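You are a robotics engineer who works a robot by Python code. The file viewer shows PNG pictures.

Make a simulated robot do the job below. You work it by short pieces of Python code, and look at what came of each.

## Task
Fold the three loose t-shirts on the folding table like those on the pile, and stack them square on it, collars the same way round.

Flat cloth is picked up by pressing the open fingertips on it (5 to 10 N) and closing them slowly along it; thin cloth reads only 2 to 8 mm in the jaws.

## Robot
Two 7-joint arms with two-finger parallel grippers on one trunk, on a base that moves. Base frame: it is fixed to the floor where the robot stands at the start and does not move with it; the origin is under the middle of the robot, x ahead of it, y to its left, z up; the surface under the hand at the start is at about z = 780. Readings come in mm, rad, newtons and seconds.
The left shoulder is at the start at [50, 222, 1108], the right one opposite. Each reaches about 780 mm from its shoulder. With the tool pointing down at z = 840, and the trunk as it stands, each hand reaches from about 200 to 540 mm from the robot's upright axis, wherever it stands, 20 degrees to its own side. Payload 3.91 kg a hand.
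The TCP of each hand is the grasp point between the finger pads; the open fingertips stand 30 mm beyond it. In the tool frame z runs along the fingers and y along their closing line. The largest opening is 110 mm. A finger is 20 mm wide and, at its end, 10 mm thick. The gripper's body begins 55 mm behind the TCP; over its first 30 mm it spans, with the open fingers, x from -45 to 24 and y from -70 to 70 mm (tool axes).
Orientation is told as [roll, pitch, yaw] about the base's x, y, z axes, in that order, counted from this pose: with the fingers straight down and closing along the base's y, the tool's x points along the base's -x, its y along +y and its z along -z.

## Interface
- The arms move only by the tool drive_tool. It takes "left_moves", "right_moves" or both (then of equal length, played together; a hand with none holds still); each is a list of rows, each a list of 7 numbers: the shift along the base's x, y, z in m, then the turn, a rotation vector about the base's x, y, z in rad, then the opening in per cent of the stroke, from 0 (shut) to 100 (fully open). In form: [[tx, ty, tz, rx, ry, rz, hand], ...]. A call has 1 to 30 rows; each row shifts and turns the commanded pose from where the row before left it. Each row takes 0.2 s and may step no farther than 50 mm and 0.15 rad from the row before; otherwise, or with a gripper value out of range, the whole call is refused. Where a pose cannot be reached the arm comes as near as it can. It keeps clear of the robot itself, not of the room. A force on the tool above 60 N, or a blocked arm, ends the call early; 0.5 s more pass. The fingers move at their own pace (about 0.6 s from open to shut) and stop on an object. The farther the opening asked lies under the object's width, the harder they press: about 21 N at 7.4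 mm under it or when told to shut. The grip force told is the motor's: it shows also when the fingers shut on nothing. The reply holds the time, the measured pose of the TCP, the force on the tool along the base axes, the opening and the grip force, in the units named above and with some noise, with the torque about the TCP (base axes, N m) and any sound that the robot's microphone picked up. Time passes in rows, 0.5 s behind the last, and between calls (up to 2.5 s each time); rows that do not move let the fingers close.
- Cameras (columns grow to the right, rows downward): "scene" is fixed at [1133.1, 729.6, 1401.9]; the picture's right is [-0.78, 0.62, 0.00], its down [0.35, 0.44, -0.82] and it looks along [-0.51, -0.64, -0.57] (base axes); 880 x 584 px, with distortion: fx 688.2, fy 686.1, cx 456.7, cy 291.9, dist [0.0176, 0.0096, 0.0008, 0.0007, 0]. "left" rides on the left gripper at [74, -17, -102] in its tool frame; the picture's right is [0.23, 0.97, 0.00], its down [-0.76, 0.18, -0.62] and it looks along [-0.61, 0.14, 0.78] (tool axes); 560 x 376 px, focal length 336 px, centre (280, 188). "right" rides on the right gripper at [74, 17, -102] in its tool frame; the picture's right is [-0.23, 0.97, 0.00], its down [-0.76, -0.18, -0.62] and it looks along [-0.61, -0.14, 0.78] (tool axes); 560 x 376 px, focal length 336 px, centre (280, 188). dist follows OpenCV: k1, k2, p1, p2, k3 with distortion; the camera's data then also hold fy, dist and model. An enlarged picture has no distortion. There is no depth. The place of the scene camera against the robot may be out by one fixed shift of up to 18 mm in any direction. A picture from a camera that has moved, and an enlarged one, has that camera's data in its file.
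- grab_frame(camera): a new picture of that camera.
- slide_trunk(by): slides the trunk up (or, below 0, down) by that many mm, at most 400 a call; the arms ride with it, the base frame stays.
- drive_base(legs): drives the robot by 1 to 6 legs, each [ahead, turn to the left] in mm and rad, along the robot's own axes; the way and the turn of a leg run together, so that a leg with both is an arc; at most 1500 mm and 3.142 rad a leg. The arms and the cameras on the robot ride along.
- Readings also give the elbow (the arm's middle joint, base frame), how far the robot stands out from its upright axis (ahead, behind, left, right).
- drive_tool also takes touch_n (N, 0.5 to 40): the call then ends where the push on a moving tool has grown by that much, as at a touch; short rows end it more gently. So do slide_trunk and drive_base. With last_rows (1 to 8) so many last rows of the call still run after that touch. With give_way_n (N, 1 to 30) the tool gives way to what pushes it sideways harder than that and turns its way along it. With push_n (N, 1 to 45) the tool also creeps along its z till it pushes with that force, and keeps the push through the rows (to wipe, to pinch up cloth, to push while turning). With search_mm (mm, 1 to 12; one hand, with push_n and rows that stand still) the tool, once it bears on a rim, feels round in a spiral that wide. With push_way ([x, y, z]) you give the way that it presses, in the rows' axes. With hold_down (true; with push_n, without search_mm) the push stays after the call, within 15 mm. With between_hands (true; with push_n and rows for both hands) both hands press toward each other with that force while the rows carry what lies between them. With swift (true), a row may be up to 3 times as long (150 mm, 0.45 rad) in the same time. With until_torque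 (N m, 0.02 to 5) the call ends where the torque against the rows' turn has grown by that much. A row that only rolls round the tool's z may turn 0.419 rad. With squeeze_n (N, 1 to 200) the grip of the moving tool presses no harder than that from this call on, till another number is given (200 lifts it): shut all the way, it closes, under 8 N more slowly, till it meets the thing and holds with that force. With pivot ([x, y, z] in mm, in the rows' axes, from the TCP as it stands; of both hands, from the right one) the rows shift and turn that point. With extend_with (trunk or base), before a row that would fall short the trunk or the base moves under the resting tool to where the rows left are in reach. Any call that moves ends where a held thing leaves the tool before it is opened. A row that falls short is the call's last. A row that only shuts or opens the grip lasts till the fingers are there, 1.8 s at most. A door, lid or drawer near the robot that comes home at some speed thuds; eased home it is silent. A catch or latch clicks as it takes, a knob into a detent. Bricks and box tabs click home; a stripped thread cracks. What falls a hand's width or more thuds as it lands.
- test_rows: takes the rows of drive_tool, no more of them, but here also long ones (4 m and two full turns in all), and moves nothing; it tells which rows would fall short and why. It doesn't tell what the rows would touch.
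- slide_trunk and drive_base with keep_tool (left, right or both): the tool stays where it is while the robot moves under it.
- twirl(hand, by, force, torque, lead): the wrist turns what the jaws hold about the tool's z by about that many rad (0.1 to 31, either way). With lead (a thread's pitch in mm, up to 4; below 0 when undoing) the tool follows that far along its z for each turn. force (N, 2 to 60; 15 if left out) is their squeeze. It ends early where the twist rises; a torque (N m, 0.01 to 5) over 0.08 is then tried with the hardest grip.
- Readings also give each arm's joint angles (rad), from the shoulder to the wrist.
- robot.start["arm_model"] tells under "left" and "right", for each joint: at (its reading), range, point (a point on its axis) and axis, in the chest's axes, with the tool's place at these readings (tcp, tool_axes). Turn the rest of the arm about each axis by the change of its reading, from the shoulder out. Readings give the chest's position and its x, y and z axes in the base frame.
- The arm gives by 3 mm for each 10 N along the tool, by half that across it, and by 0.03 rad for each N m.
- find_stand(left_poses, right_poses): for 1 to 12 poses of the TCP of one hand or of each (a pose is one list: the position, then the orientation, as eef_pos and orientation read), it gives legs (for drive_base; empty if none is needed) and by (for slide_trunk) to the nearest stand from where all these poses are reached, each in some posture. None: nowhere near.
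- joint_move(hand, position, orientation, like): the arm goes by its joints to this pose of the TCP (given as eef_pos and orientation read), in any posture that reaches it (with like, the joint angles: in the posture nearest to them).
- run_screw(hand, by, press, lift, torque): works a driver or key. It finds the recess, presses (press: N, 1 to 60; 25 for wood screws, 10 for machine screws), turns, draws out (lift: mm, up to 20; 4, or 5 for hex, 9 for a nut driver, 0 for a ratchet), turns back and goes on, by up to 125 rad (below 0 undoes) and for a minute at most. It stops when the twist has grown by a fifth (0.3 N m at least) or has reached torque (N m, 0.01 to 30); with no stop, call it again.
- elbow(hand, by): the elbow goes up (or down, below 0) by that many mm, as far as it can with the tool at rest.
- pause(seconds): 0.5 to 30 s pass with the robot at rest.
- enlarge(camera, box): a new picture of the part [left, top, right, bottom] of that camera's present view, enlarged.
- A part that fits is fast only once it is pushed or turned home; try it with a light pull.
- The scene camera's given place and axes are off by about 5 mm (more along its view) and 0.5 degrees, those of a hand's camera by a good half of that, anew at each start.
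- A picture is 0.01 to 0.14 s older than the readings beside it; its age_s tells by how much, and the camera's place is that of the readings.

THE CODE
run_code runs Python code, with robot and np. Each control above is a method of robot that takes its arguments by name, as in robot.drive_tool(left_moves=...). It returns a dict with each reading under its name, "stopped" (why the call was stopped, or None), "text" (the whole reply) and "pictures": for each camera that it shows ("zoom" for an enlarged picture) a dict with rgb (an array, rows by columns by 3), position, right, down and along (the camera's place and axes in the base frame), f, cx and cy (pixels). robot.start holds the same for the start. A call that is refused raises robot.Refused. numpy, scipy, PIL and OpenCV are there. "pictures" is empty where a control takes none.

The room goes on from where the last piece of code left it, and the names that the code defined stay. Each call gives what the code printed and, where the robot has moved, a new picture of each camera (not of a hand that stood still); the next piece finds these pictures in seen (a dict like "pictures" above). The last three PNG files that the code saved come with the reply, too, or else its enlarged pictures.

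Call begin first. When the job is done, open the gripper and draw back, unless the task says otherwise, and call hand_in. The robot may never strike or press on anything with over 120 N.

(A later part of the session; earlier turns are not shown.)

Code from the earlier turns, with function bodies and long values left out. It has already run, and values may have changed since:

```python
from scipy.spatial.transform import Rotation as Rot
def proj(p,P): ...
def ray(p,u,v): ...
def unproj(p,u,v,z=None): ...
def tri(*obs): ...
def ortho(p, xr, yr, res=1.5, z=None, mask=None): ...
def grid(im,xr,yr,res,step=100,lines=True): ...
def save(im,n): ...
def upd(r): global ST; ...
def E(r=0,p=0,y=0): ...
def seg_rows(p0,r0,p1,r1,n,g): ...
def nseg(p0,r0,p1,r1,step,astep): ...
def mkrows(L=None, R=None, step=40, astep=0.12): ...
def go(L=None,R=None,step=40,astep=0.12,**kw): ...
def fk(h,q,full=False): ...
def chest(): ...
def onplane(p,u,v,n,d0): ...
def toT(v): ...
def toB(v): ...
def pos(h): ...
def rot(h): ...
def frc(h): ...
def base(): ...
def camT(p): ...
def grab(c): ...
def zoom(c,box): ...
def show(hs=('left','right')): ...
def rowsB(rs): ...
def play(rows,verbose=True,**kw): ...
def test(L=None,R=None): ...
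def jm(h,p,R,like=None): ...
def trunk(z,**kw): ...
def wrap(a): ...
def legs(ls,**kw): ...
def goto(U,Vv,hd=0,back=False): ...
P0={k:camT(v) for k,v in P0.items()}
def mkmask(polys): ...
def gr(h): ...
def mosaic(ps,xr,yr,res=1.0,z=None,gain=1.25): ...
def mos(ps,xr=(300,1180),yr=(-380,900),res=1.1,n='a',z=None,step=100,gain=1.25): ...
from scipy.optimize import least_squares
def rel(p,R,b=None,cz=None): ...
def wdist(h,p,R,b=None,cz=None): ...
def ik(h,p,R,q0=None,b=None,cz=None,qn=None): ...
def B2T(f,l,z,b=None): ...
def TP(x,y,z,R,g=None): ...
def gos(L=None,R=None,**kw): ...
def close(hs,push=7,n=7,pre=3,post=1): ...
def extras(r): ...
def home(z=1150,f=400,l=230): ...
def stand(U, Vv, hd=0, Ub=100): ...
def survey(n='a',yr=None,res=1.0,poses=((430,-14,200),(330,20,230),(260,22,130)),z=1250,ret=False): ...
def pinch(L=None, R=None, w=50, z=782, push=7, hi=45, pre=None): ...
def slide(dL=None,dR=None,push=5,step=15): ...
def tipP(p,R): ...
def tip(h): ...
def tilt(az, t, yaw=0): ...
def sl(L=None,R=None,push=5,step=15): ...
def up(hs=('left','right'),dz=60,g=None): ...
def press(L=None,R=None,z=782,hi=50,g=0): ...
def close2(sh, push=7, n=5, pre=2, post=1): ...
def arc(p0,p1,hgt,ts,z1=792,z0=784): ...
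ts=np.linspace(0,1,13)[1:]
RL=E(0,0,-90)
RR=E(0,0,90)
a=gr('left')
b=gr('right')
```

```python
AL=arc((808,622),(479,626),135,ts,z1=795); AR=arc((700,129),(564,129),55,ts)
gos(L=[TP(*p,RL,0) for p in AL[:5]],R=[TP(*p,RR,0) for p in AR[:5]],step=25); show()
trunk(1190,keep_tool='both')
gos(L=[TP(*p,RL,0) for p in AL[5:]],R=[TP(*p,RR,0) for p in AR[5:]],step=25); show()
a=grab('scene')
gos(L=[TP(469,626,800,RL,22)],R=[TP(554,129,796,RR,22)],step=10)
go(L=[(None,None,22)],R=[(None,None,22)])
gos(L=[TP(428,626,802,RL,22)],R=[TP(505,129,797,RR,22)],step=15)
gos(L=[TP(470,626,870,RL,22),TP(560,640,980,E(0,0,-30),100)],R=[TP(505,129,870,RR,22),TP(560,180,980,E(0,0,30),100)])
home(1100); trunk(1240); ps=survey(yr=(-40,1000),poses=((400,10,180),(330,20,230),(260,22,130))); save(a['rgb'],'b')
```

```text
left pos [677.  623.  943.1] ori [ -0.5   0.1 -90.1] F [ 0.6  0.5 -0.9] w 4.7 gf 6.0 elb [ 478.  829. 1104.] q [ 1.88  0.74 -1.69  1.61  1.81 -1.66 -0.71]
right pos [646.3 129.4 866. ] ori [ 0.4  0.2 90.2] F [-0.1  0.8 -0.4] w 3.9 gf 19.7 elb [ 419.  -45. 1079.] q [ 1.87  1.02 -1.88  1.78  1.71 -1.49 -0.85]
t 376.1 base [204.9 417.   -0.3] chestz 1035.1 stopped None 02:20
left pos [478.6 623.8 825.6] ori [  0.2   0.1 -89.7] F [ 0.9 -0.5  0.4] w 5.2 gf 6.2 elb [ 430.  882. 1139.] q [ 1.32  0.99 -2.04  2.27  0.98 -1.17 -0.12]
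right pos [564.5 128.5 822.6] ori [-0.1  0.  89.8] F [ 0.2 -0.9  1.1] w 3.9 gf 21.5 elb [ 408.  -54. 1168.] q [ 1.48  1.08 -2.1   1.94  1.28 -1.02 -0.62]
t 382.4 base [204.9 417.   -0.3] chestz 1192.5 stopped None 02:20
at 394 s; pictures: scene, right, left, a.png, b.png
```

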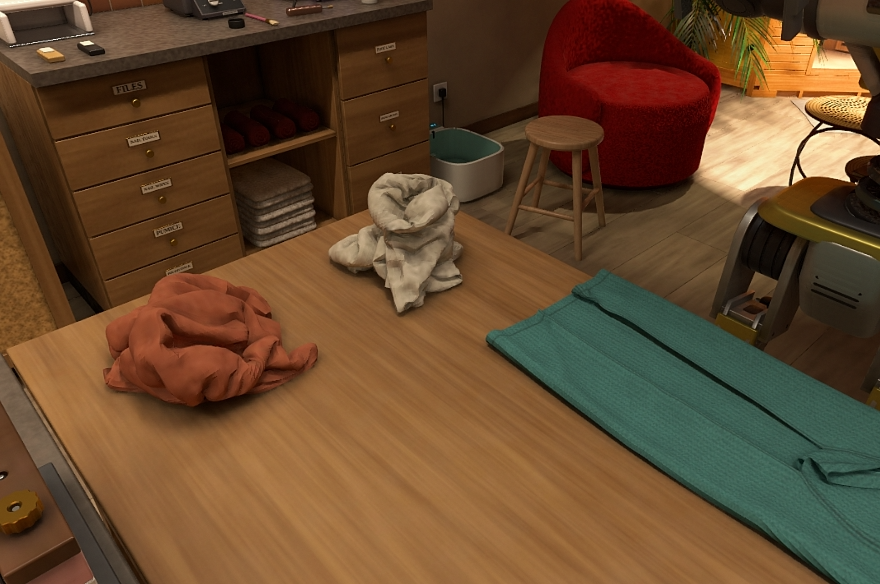

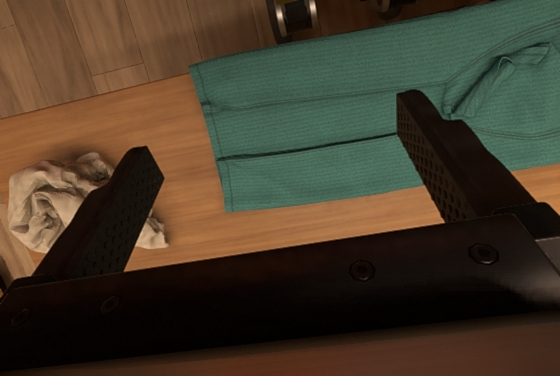

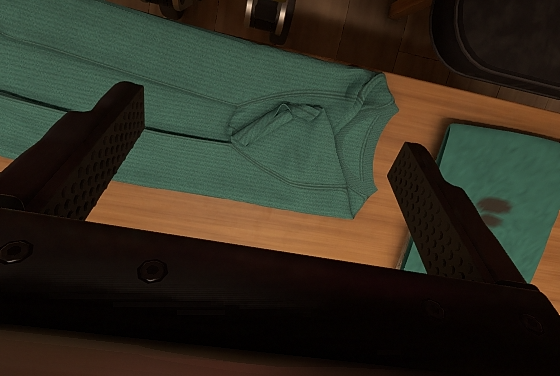

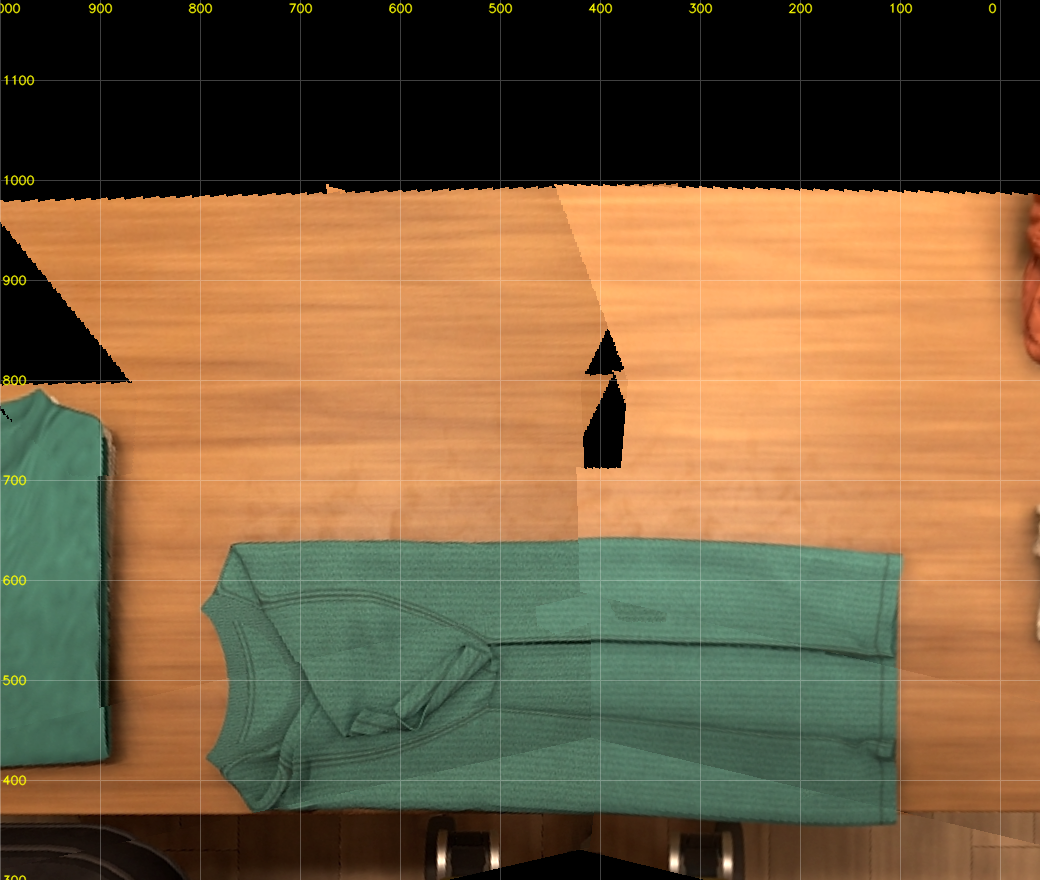

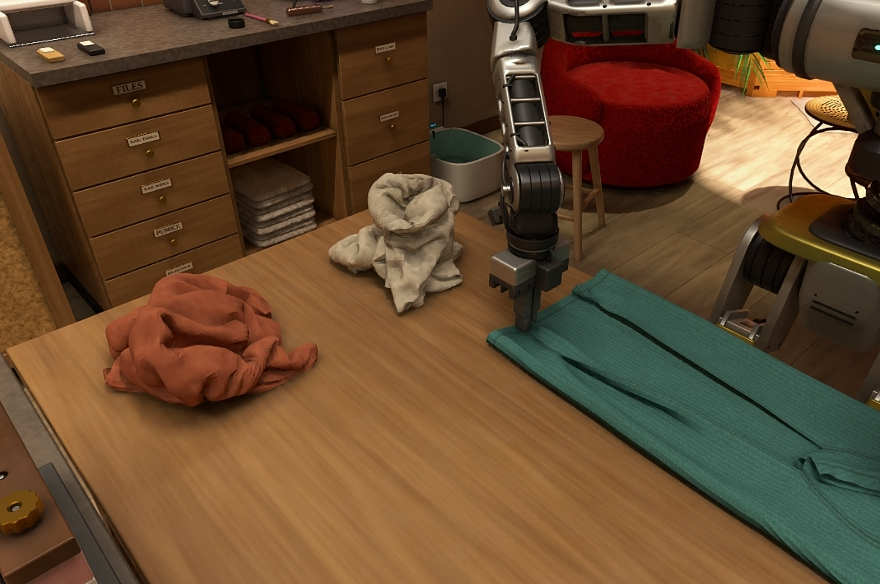

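```python
z=zoom('left',[210,60,400,200]); save(z['rgb'],'a')
go(L=[([460,620,1000],E(0,0,-50))]); a=gr('left')
mos([a],xr=(380,660),yr=(440,780),res=0.45,step=50,z=790,n='b')
```

```text
> left hand out of reach, approached as far as the arm can: row 8 (row 8: joint 4 at its end (1 is at the shoulder); short by 32.0 mm and 0.122 rad)
at 396 s; pictures: scene, left, a.png, b.png
```

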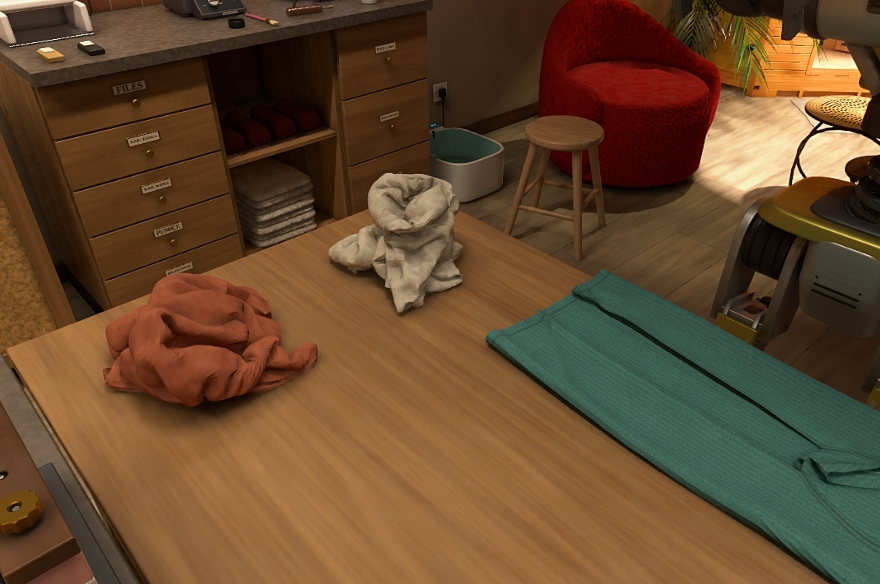

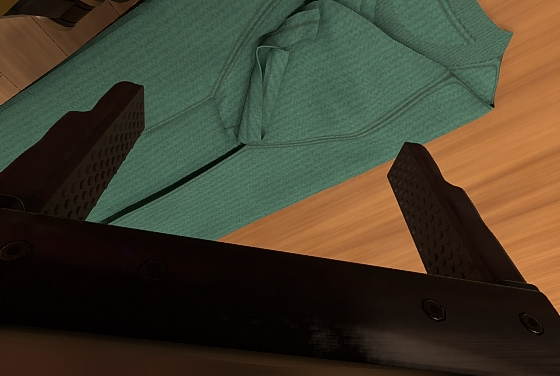

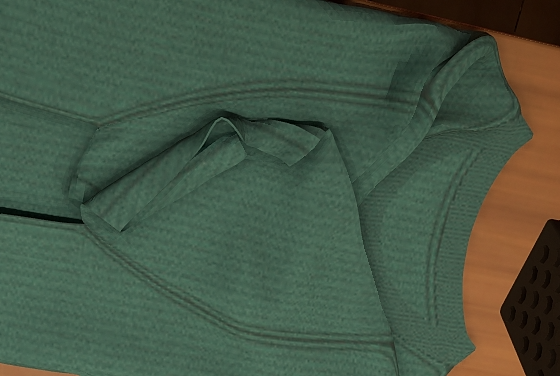

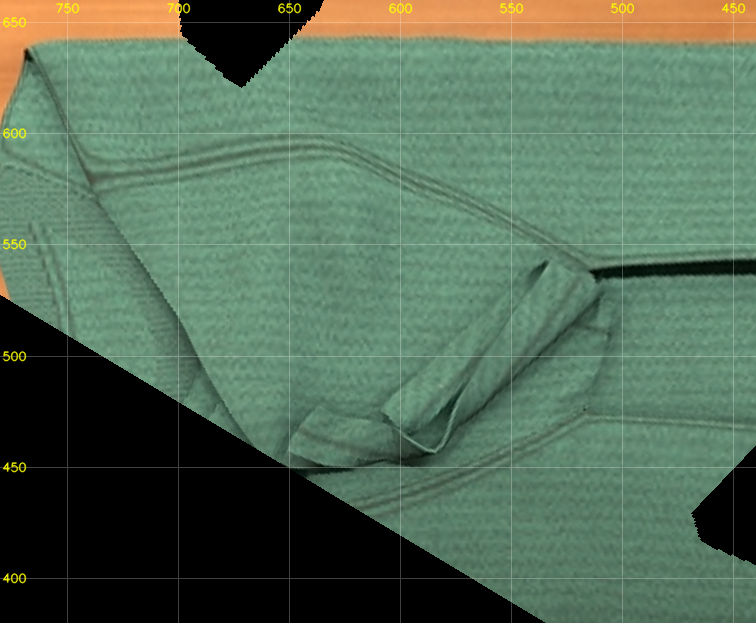

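```python
legs([[-70,0]])
Rb=E(0,0,-43)
gos(L=[TP(535,598,850,Rb,30),TP(535,598,791,Rb,30)],step=30); show(['left'])
gos(L=[TP(450,518,791,Rb,30)],step=12); show(['left'])
gos(L=[TP(460,530,830,Rb,10),TP(497,628,830,E(0,0,0),10),TP(497,628,790,E(0,0,0),10)],step=30)
gos(L=[TP(415,622,790,E(0,0,0),10)],step=12); show(['left'])
gos(L=[TP(430,622,860,E(),100),([450,620,1040],E(0,10,-50))]); a=gr('left')
mos([a],xr=(330,680),yr=(400,820),res=0.5,step=50,z=790,n='b')
```

```text
left pos [535.5 597.8 821. ] ori [ -0.2   0.1 -43.1] F [-0.3 -0.5 -0.1] w 33.1 gf 0.0 elb [ 425.  811. 1172.] q [ 1.34  0.65 -2.05  1.68  1.28 -0.99  0.41]
t 400.2 base [135.9 420.2  -0.3] chestz 1240.1 stopped None 02:24
left pos [450.3 516.2 822.1] ori [ -0.1  -0.1 -42.9] F [-0.4  0.4 -1. ] w 33.1 gf 0.1 elb [ 440.  770. 1151.] q [ 1.27  0.5  -2.06  1.91  1.06 -1.1   0.86]
t 402.8 base [136.  420.2  -0.3] chestz 1239.8 stopped None 02:24
left pos [412.7 621.3 821.5] ori [0.1 0.2 0.3] F [-0.4 -0.5  0. ] w 11.0 gf 0.0 elb [ 373.  864. 1159.] q [ 1.19  0.9  -2.06  2.11  0.9  -1.08  1.45]
t 407.5 base [135.9 420.2  -0.3] chestz 1241.4 stopped None 02:24
at 410 s; pictures: scene, right, left, b.png
```

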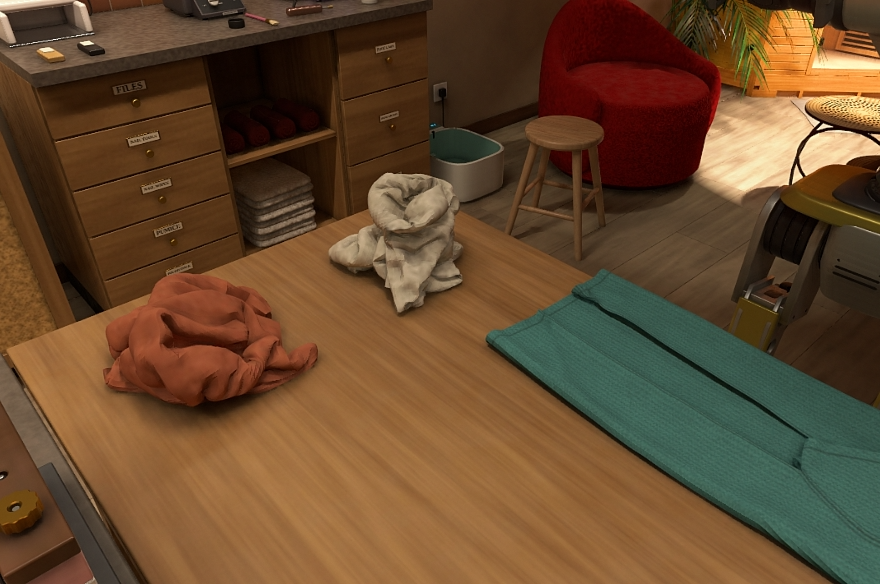

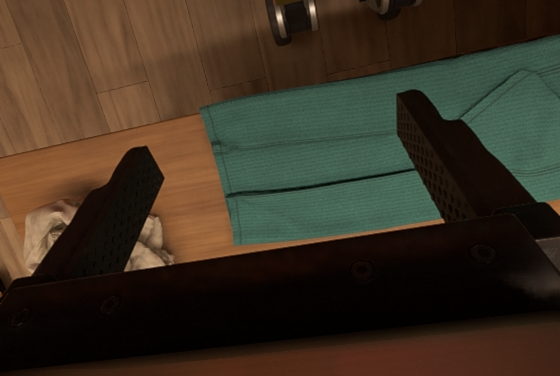

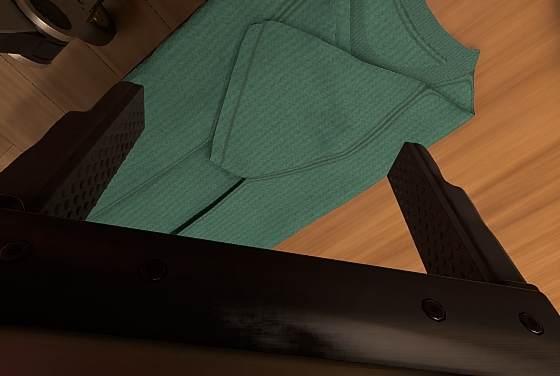

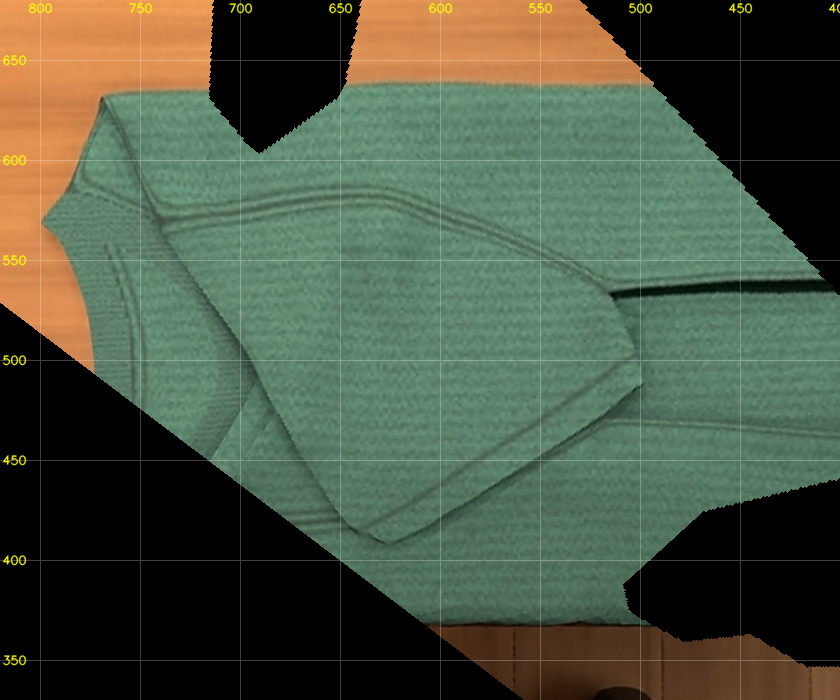

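```python
sc0=P0['scene']
CP=[((536,299),(487,77,782)),((248,467),(985,77,782)),((801,418),(438,475,782)),((799,446),(487,492,782)),
    ((234,434),(971,14,782)),((510,281),(483,13,782)),((751,383),(421,400,782)),((424,383),(743,101,782)),((570,317),(487,145,782)),((290,507),(978,160,782)),((661,577),(755,478,784)),((731,488),(603,469,784))]
def scfix(p,x):
    q=dict(p); Rr=Rot.from_rotvec(x[3:]*1e-3).as_matrix(); q['position']=p['position']+x[:3]
    for k in('right','down','along'): q[k]=Rr@p[k]
    return q
def f(x): 
    q=scfix(sc0,x); return np.r_[np.concatenate([(proj(q,P)[:2]-uv)/1.5 for uv,P in CP]),x[:3]/12,x[3:]/9]
r=least_squares(f,np.zeros(6)); SX=r.x; print(SX,np.abs(r.fun[:-6]).max()*1.5)
print([ (unproj(sc0,*uv,782)-P)[:2].round(0) for uv,P in CP])
print([ (unproj(scfix(sc0,SX),*uv,782)-P)[:2].round(0) for uv,P in CP])
def scn(box=None): return scfix(grab('scene') if box is None else zoom('scene',box),SX)
home(); stand(110,240); trunk(1060)
R_=E(0,0,0)
gos(L=[TP(600,200,900,R_,50),TP(603,126,825,R_,50)],R=[TP(430,60,900,R_,50),TP(379,129,825,R_,50)]); show()
```

```text
[-8.88 -6.82  1.59  2.5  -1.16  0.52] 2.4535164452605045
[array([7., 4.]), array([7., 4.]), array([8., 3.]), array([7., 6.]), array([8., 8.]), array([4., 6.]), array([10.,  5.]), array([7., 9.]), array([5., 3.]), array([9., 3.]), array([8., 6.]), array([8., 6.])]
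[array([ 0., -1.]), array([-0., -2.]), array([-0., -2.]), array([-2.,  0.]), array([0., 3.]), array([-3.,  1.]), array([ 2., -1.]), array([-1.,  4.]), array([-2., -2.]), array([ 1., -3.]), array([-1.,  1.]), array([-1.,  1.])]
base [104.5 238.7  -0.7]
left pos [601.3 127.  856.9] ori [ 0.2 -0.3 -0.2] F [0.5 0.3 1.1] w 54.8 gf 0.0 elb [ 440.  367. 1075.] q [ 1.63 -0.25 -1.76  0.81  1.75 -1.47  1.05]
right pos [376.6 130.1 854.8] ori [-0.1  0.1 -0.2] F [-1.4 -1.  -0.5] w 54.8 gf 0.1 elb [ 397. -145. 1134.] q [ 1.9   0.62 -1.95  2.4   1.62 -1.25  1.72]
t 429.2 base [104.5 238.7  -0.7] chestz 1059.5 stopped None 02:26
at 429 s; pictures: scene, right, left
```

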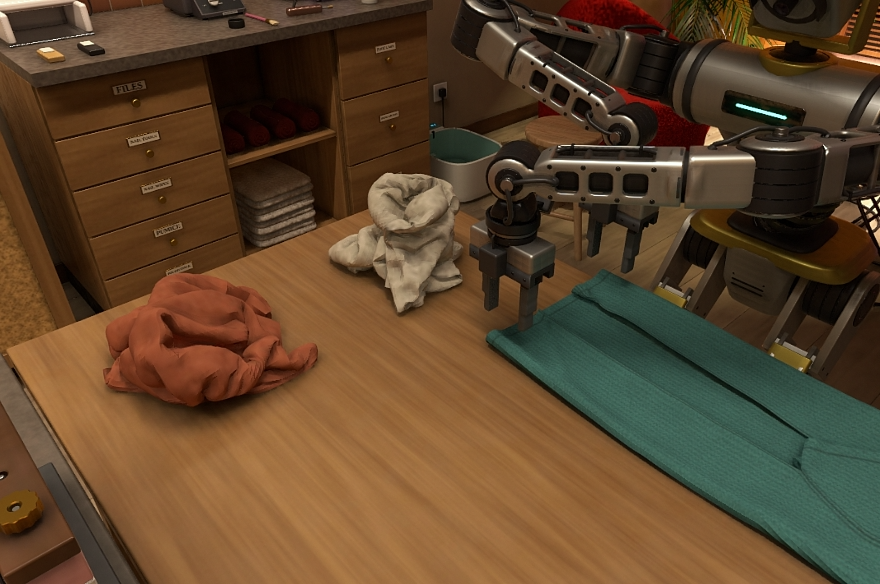

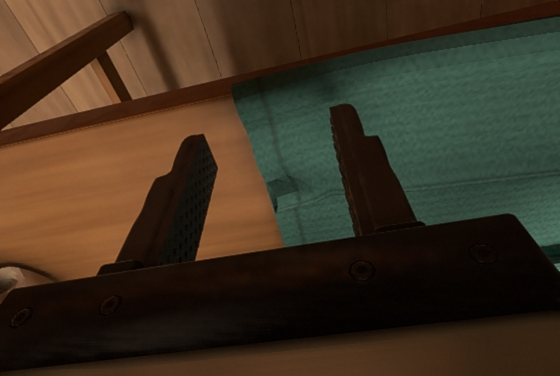

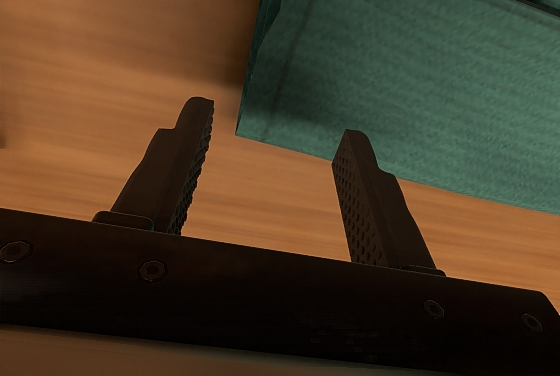

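```python
print(unproj(camT(seen['left']),236,134,786),unproj(camT(seen['right']),232,84,786))
gos(L=[TP(604,138,810,R_,54),TP(604,138,792,R_,54)],R=[TP(380,142,810,R_,54),TP(380,142,792,R_,54)],step=15)
close2({'left':(0,1),'right':(0,1)},push=8)
gos(L=[TP(604,160,860,R_,0)],R=[TP(380,164,860,R_,0)],step=20); show()
save(scn([430,200,760,420])['rgb'],'a')
```

```text
[629.66 105.81 786.  ] [363.17 107.57 786.  ]
  left tip [604.9 163.1 784.2] w 6.1 gf 16.8 F [-0.5 -2.1  8.6]
  right tip [380.2 169.9 784.9] w 7.4 gf 15.0 F [ 0.6 -1.2  8.9]
left pos [603.5 161.6 885.2] ori [0.2 0.  0.1] F [-0.4  0.3  0. ] w 6.0 gf 16.8 elb [ 451.  404. 1099.] q [ 1.71 -0.12 -1.77  0.98  1.81 -1.48  1.08]
right pos [379.5 163.  886.3] ori [0.4 0.2 0.3] F [0.2 0.1 0.5] w 7.7 gf 14.8 elb [ 407. -117. 1152.] q [ 1.94  0.51 -1.84  2.33  1.75 -1.29  1.74]
t 433.9 base [104.5 238.7  -0.7] chestz 1059.9 stopped None 02:27
at 434 s; pictures: scene, right, left, a.png
```

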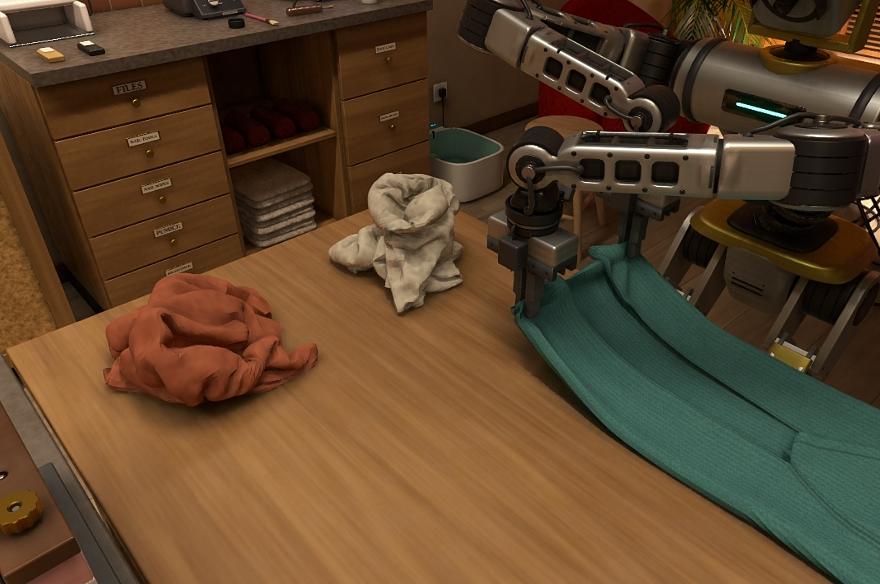

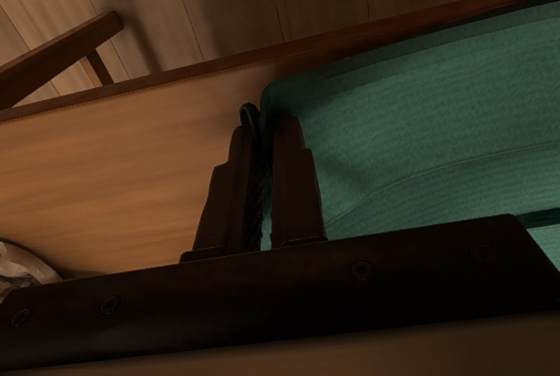

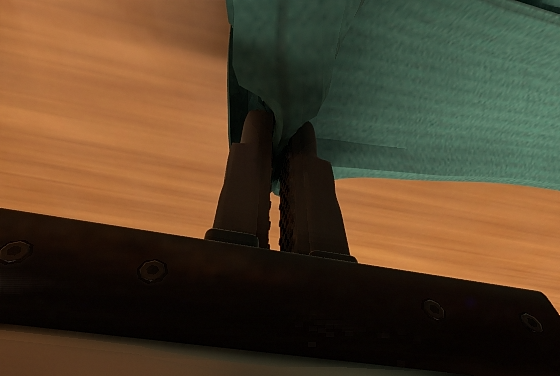

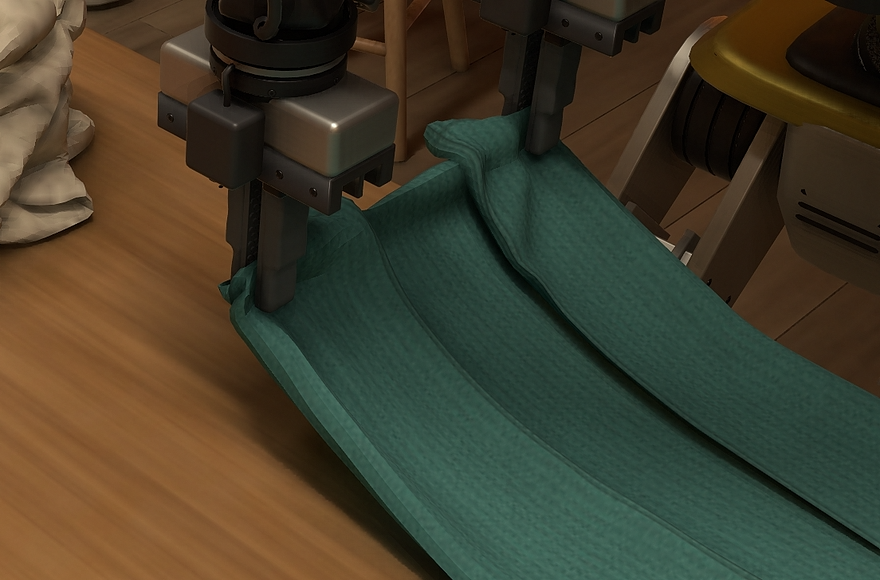

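```python
trunk(1240)
gos(L=[TP(604,135,1170,R_,0)],R=[TP(380,139,1170,R_,0)],step=20)
gos(L=[TP(604,135,1060,R_,0)],R=[TP(380,139,1060,R_,0)],step=20); show()
s=scn(); mos([s],xr=(300,750),yr=(0,700),res=0.7,step=50,z=784)
```

```text
left pos [ 604.3  134.  1091.2] ori [0.2 0.  0.2] F [-0.2 -0.2 -0.6] w 6.0 gf 16.4 elb [ 443.  374. 1286.] q [ 1.73 -0.23 -1.72  0.82  1.8  -1.55  1.04]
right pos [ 378.7  139.6 1091.5] ori [-0.2 -0.1 -0.1] F [ 0.6  0.7 -0.1] w 7.7 gf 15.2 elb [ 389. -142. 1339.] q [ 1.97  0.62 -1.79  2.37  1.82 -1.36  1.68]
t 440.7 base [104.5 238.7  -0.7] chestz 1242.3 stopped None 02:28
at 441 s; pictures: scene, right, left, a.png
```

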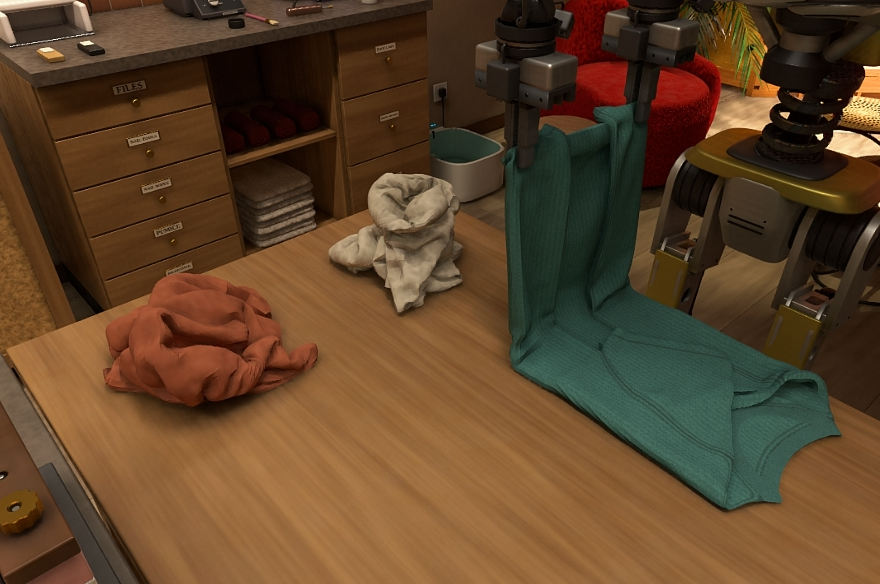

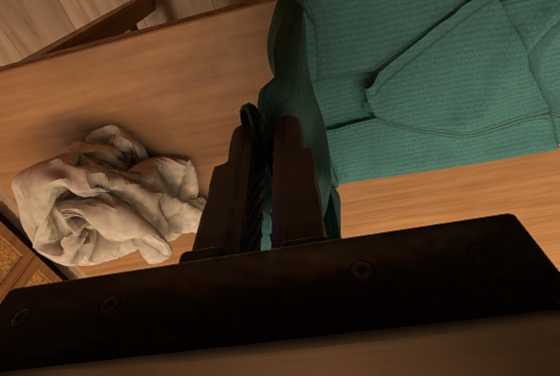

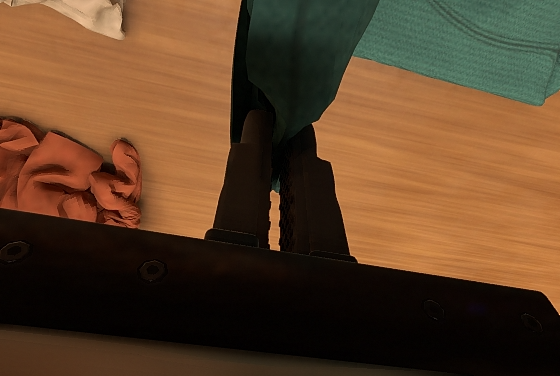

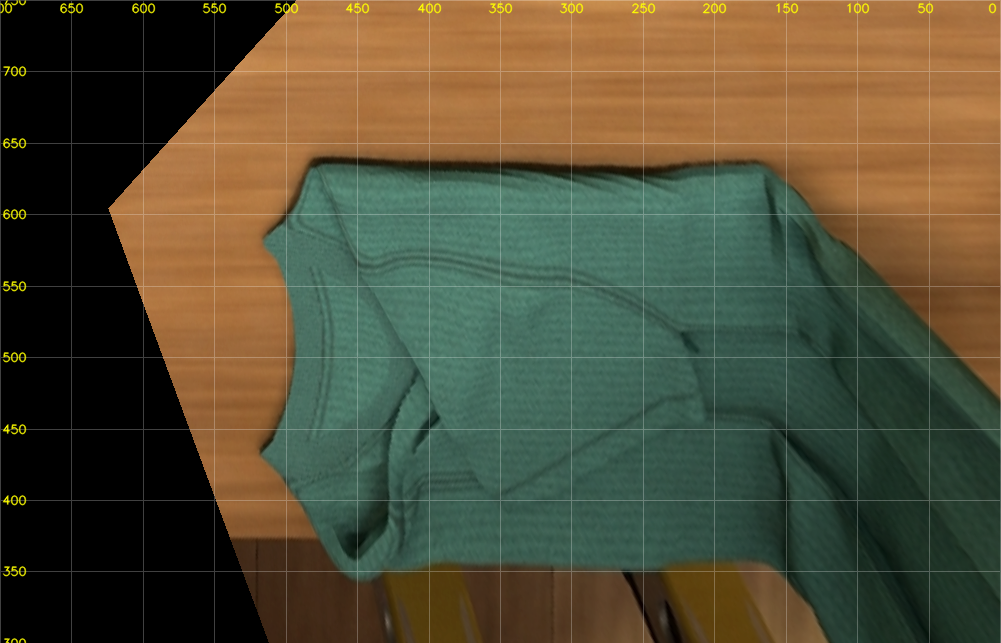

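```python
gos(L=[TP(604,175,1035,R_,0),TP(604,250,985,R_,0)],R=[TP(380,179,1035,R_,0),TP(380,254,985,R_,0)],step=20)
trunk(1075,keep_tool='both')
gos(L=[TP(605,340,900,R_,0),TP(606,395,830,R_,0),TP(606,408,800,R_,0)],R=[TP(381,342,900,R_,0),TP(382,395,830,R_,0),TP(382,405,802,R_,0)],step=20); show()
save(scn([520,230,880,500])['rgb'],'a')
```

```text
left pos [605.7 407.1 829.8] ori [-0.2  0.1 -0.2] F [-1.  -1.1  1.4] w 6.2 gf 17.5 elb [ 416.  613. 1091.] q [ 1.68  0.61 -1.9   1.52  1.68 -1.31  0.89]
right pos [381.7 405.1 830.2] ori [-0.2 -0.2 -0.2] F [ 0.6 -1.   0.1] w 7.4 gf 15.3 elb [ 430.  137. 1114.] q [ 1.77 -0.36 -1.87  1.52  1.78 -1.23  1.81]
t 449.8 base [104.5 238.7  -0.7] chestz 1068.0 stopped None 02:30
at 450 s; pictures: scene, right, left, a.png
```

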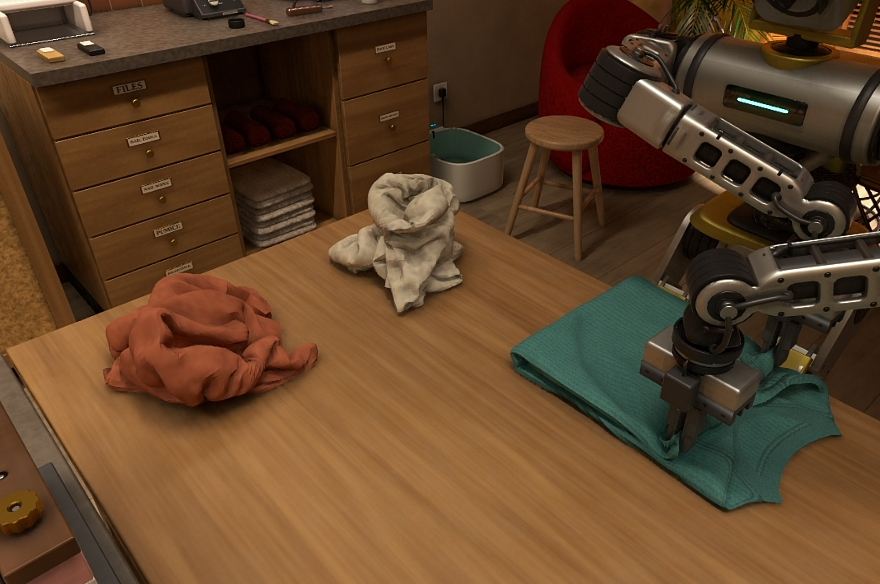

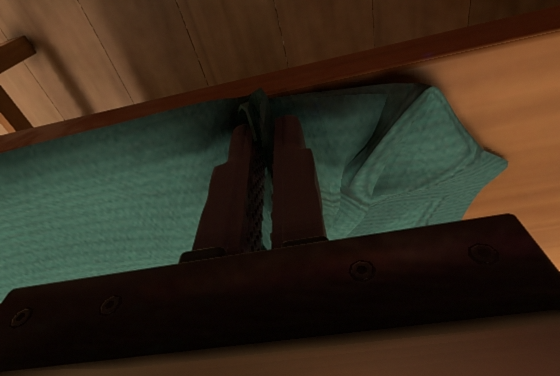

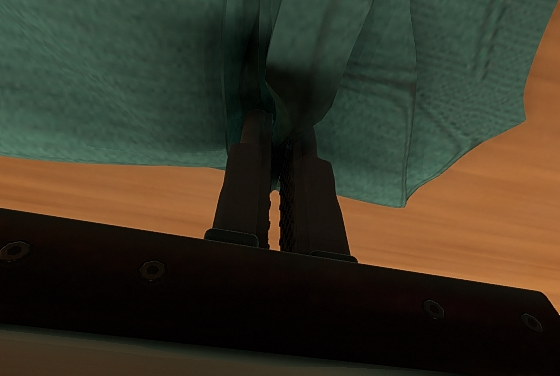

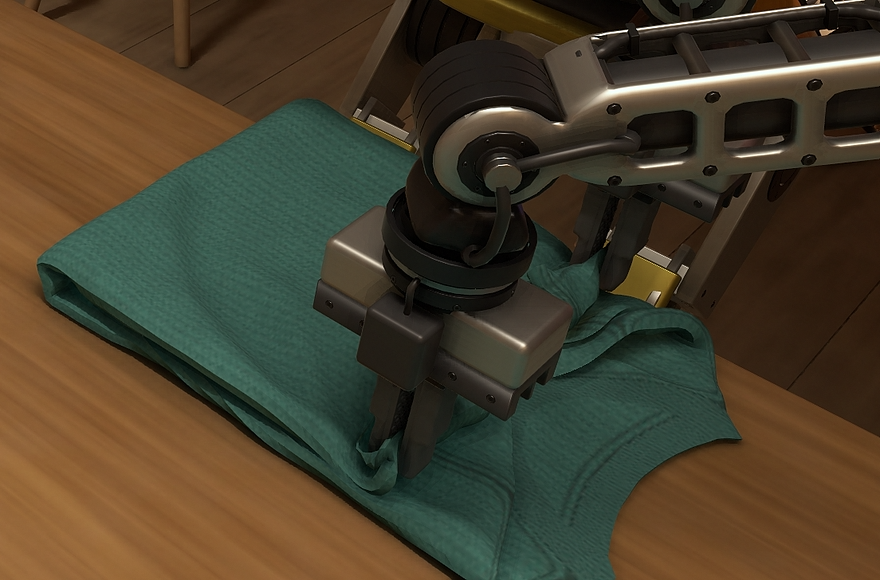

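```python
gos(L=[TP(606,418,803,R_,24)],R=[TP(382,412,805,R_,24)],step=10)
go(L=[(None,None,24)],R=[(None,None,24)])
Rt=tilt(90,25)
gos(L=[TP(606,445,803,R_,24),TP(606,485,802,R_,24)],R=[TP(382,445,811,tilt(90,15),24),TP(382,480,812,Rt,24)],step=12)
gos(L=[TP(606,485,880,R_,24),TP(560,480,980,R_,100)],R=[TP(382,460,890,Rt,24),TP(420,200,980,R_,100)])
home(1050); trunk(1240); ps=survey(poses=((400,10,180),(330,20,100)),z=1150); mos(ps,xr=(300,750),yr=(50,650),res=0.6,step=50,z=792)
```

```text
at 462 s; pictures: scene, right, left, a.png
```

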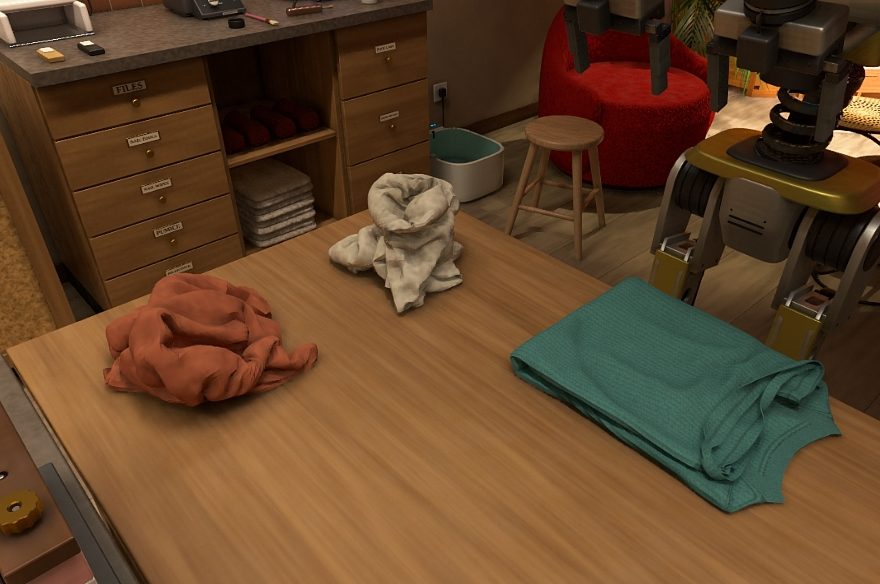

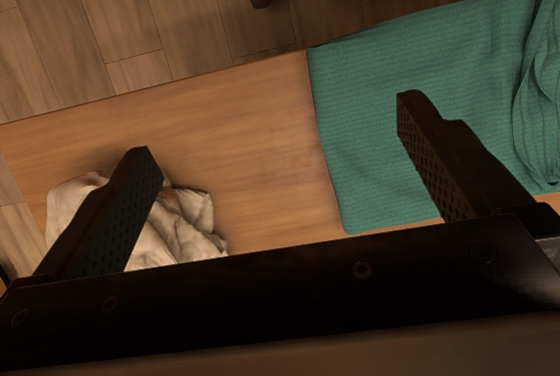

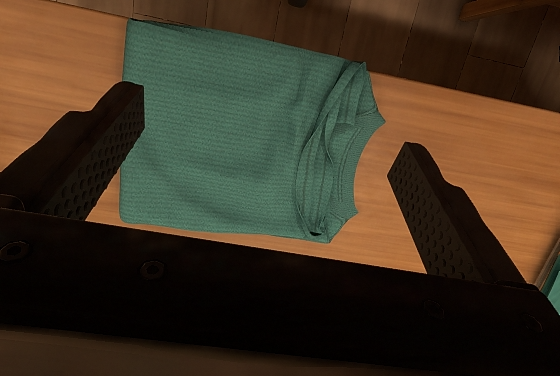

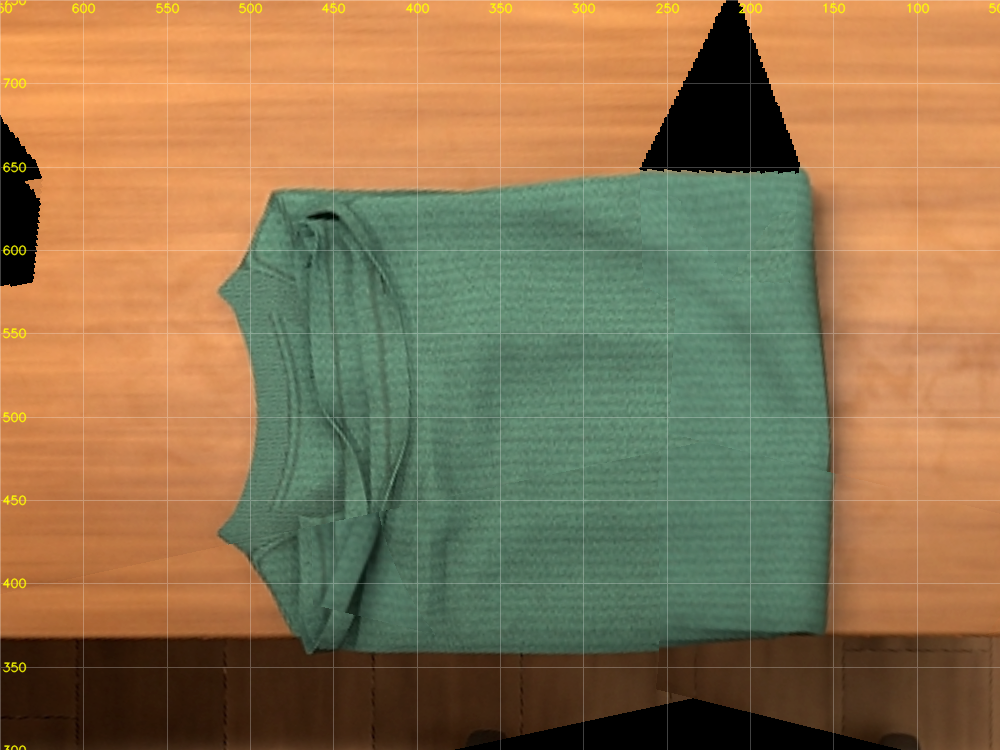

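```python
s=scn(); pl=ps[2]
print('heights',tri((s,707,430),(pl,298,160)))
Rb=E(0,0,-90)
gos(L=[TP(530,375,950,E(0,0,-45),55),TP(530,370,830,Rb,55),TP(530,370,799,Rb,55)],step=35); show(['left'])
gos(L=[TP(530,490,798,Rb,55)],step=15); show(['left'])
gos(L=[TP(530,490,840,Rb,55),TP(435,380,840,Rb,55),TP(435,380,799,Rb,55)],step=35)
gos(L=[TP(435,480,799,Rb,55)],step=15); show(['left'])
gos(L=[TP(440,480,880,Rb,100),([480,470,1050],E(0,0,-60))]); a=gr('left')
mos([a],xr=(300,750),yr=(50,650),res=0.6,step=50,z=792)
```

```text
heights (array([519. , 403.7, 762.3]), [7.0, 7.0])
left pos [530.9 368.3 827.9] ori [ -0.3   0.1 -90.3] F [ 0.7 -0.2  0.7] w 61.0 gf 0.1 elb [ 426.  586. 1176.] q [ 1.36  0.5  -2.05  1.57  1.36 -1.01 -0.39]
t 465.7 base [104.5 238.7  -0.7] chestz 1239.6 stopped None 02:32
left pos [530.7 490.1 828.1] ori [  0.4  -0.2 -90. ] F [-1.   0.1  0.7] w 60.0 gf 0.0 elb [ 377.  661. 1194.] q [ 1.41  0.8  -2.12  1.63  1.39 -0.92 -0.64]
t 468.1 base [104.5 238.7  -0.7] chestz 1238.5 stopped None 02:32
left pos [435.1 480.4 831.5] ori [ -0.3  -0.2 -89.8] F [-0.3  0.5 -0.3] w 60.0 gf 0.0 elb [ 343.  692. 1192.] q [ 1.37  0.95 -2.15  1.98  1.1  -0.96 -0.34]
t 472.2 base [104.5 238.7  -0.7] chestz 1241.6 stopped None 02:33
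at 474 s; pictures: scene, left, a.png
```

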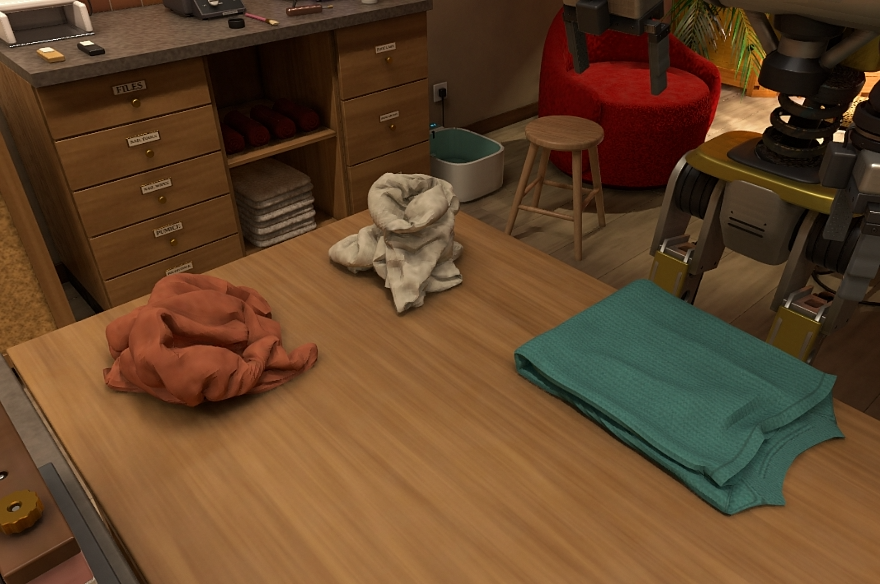

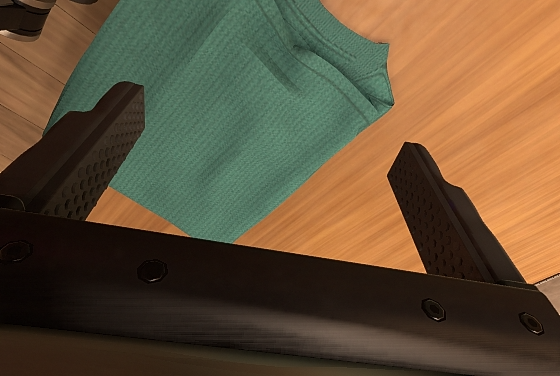

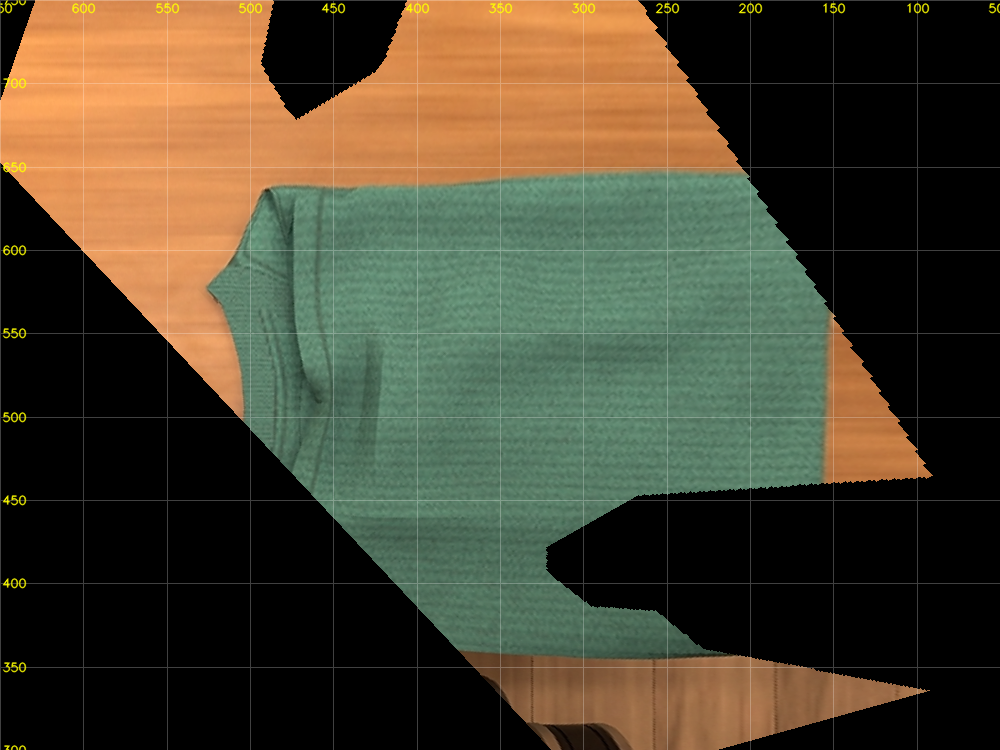

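```python
home(1150); stand(165,560,15,Ub=70)
go(L=[(B2T(150,480,1150),E(0,5,90))]); a=gr('left')
go(L=[(B2T(330,480,1150),E(0,5,130))]); b=gr('left'); show()
ims=[]
for p in (a,b):
    im=mosaic([p],(-100,500),(500,1100),1.1,z=700,gain=2.2); ims.append(grid(im,(-100,500),(500,1100),1.1))
save(np.hstack(ims),'a')
```

```text
base [162.6 552.5  15. ]
left pos [ 356.7 1099.8 1150.4] ori [  0.3   5.1 130.3] F [-0.7 -0.2 -0.5] w 109.8 gf 0.1 elb [  77. 1067. 1251.] q [ 1.16  1.65 -0.84  1.79  1.75 -1.83  2.2 ]
right pos [ 606.1  433.8 1150.2] ori [ 0.1  0.3 14.8] F [-0.5 -1.   0.4] w 110.1 gf 0.1 elb [ 495.  170. 1301.] q [ 1.95  0.97 -1.68  1.95  1.85 -1.69  0.98]
t 493.2 base [163.1 552.6  15. ] chestz 1235.4 stopped None 02:34
at 493 s; pictures: scene, right, left, a.png
```

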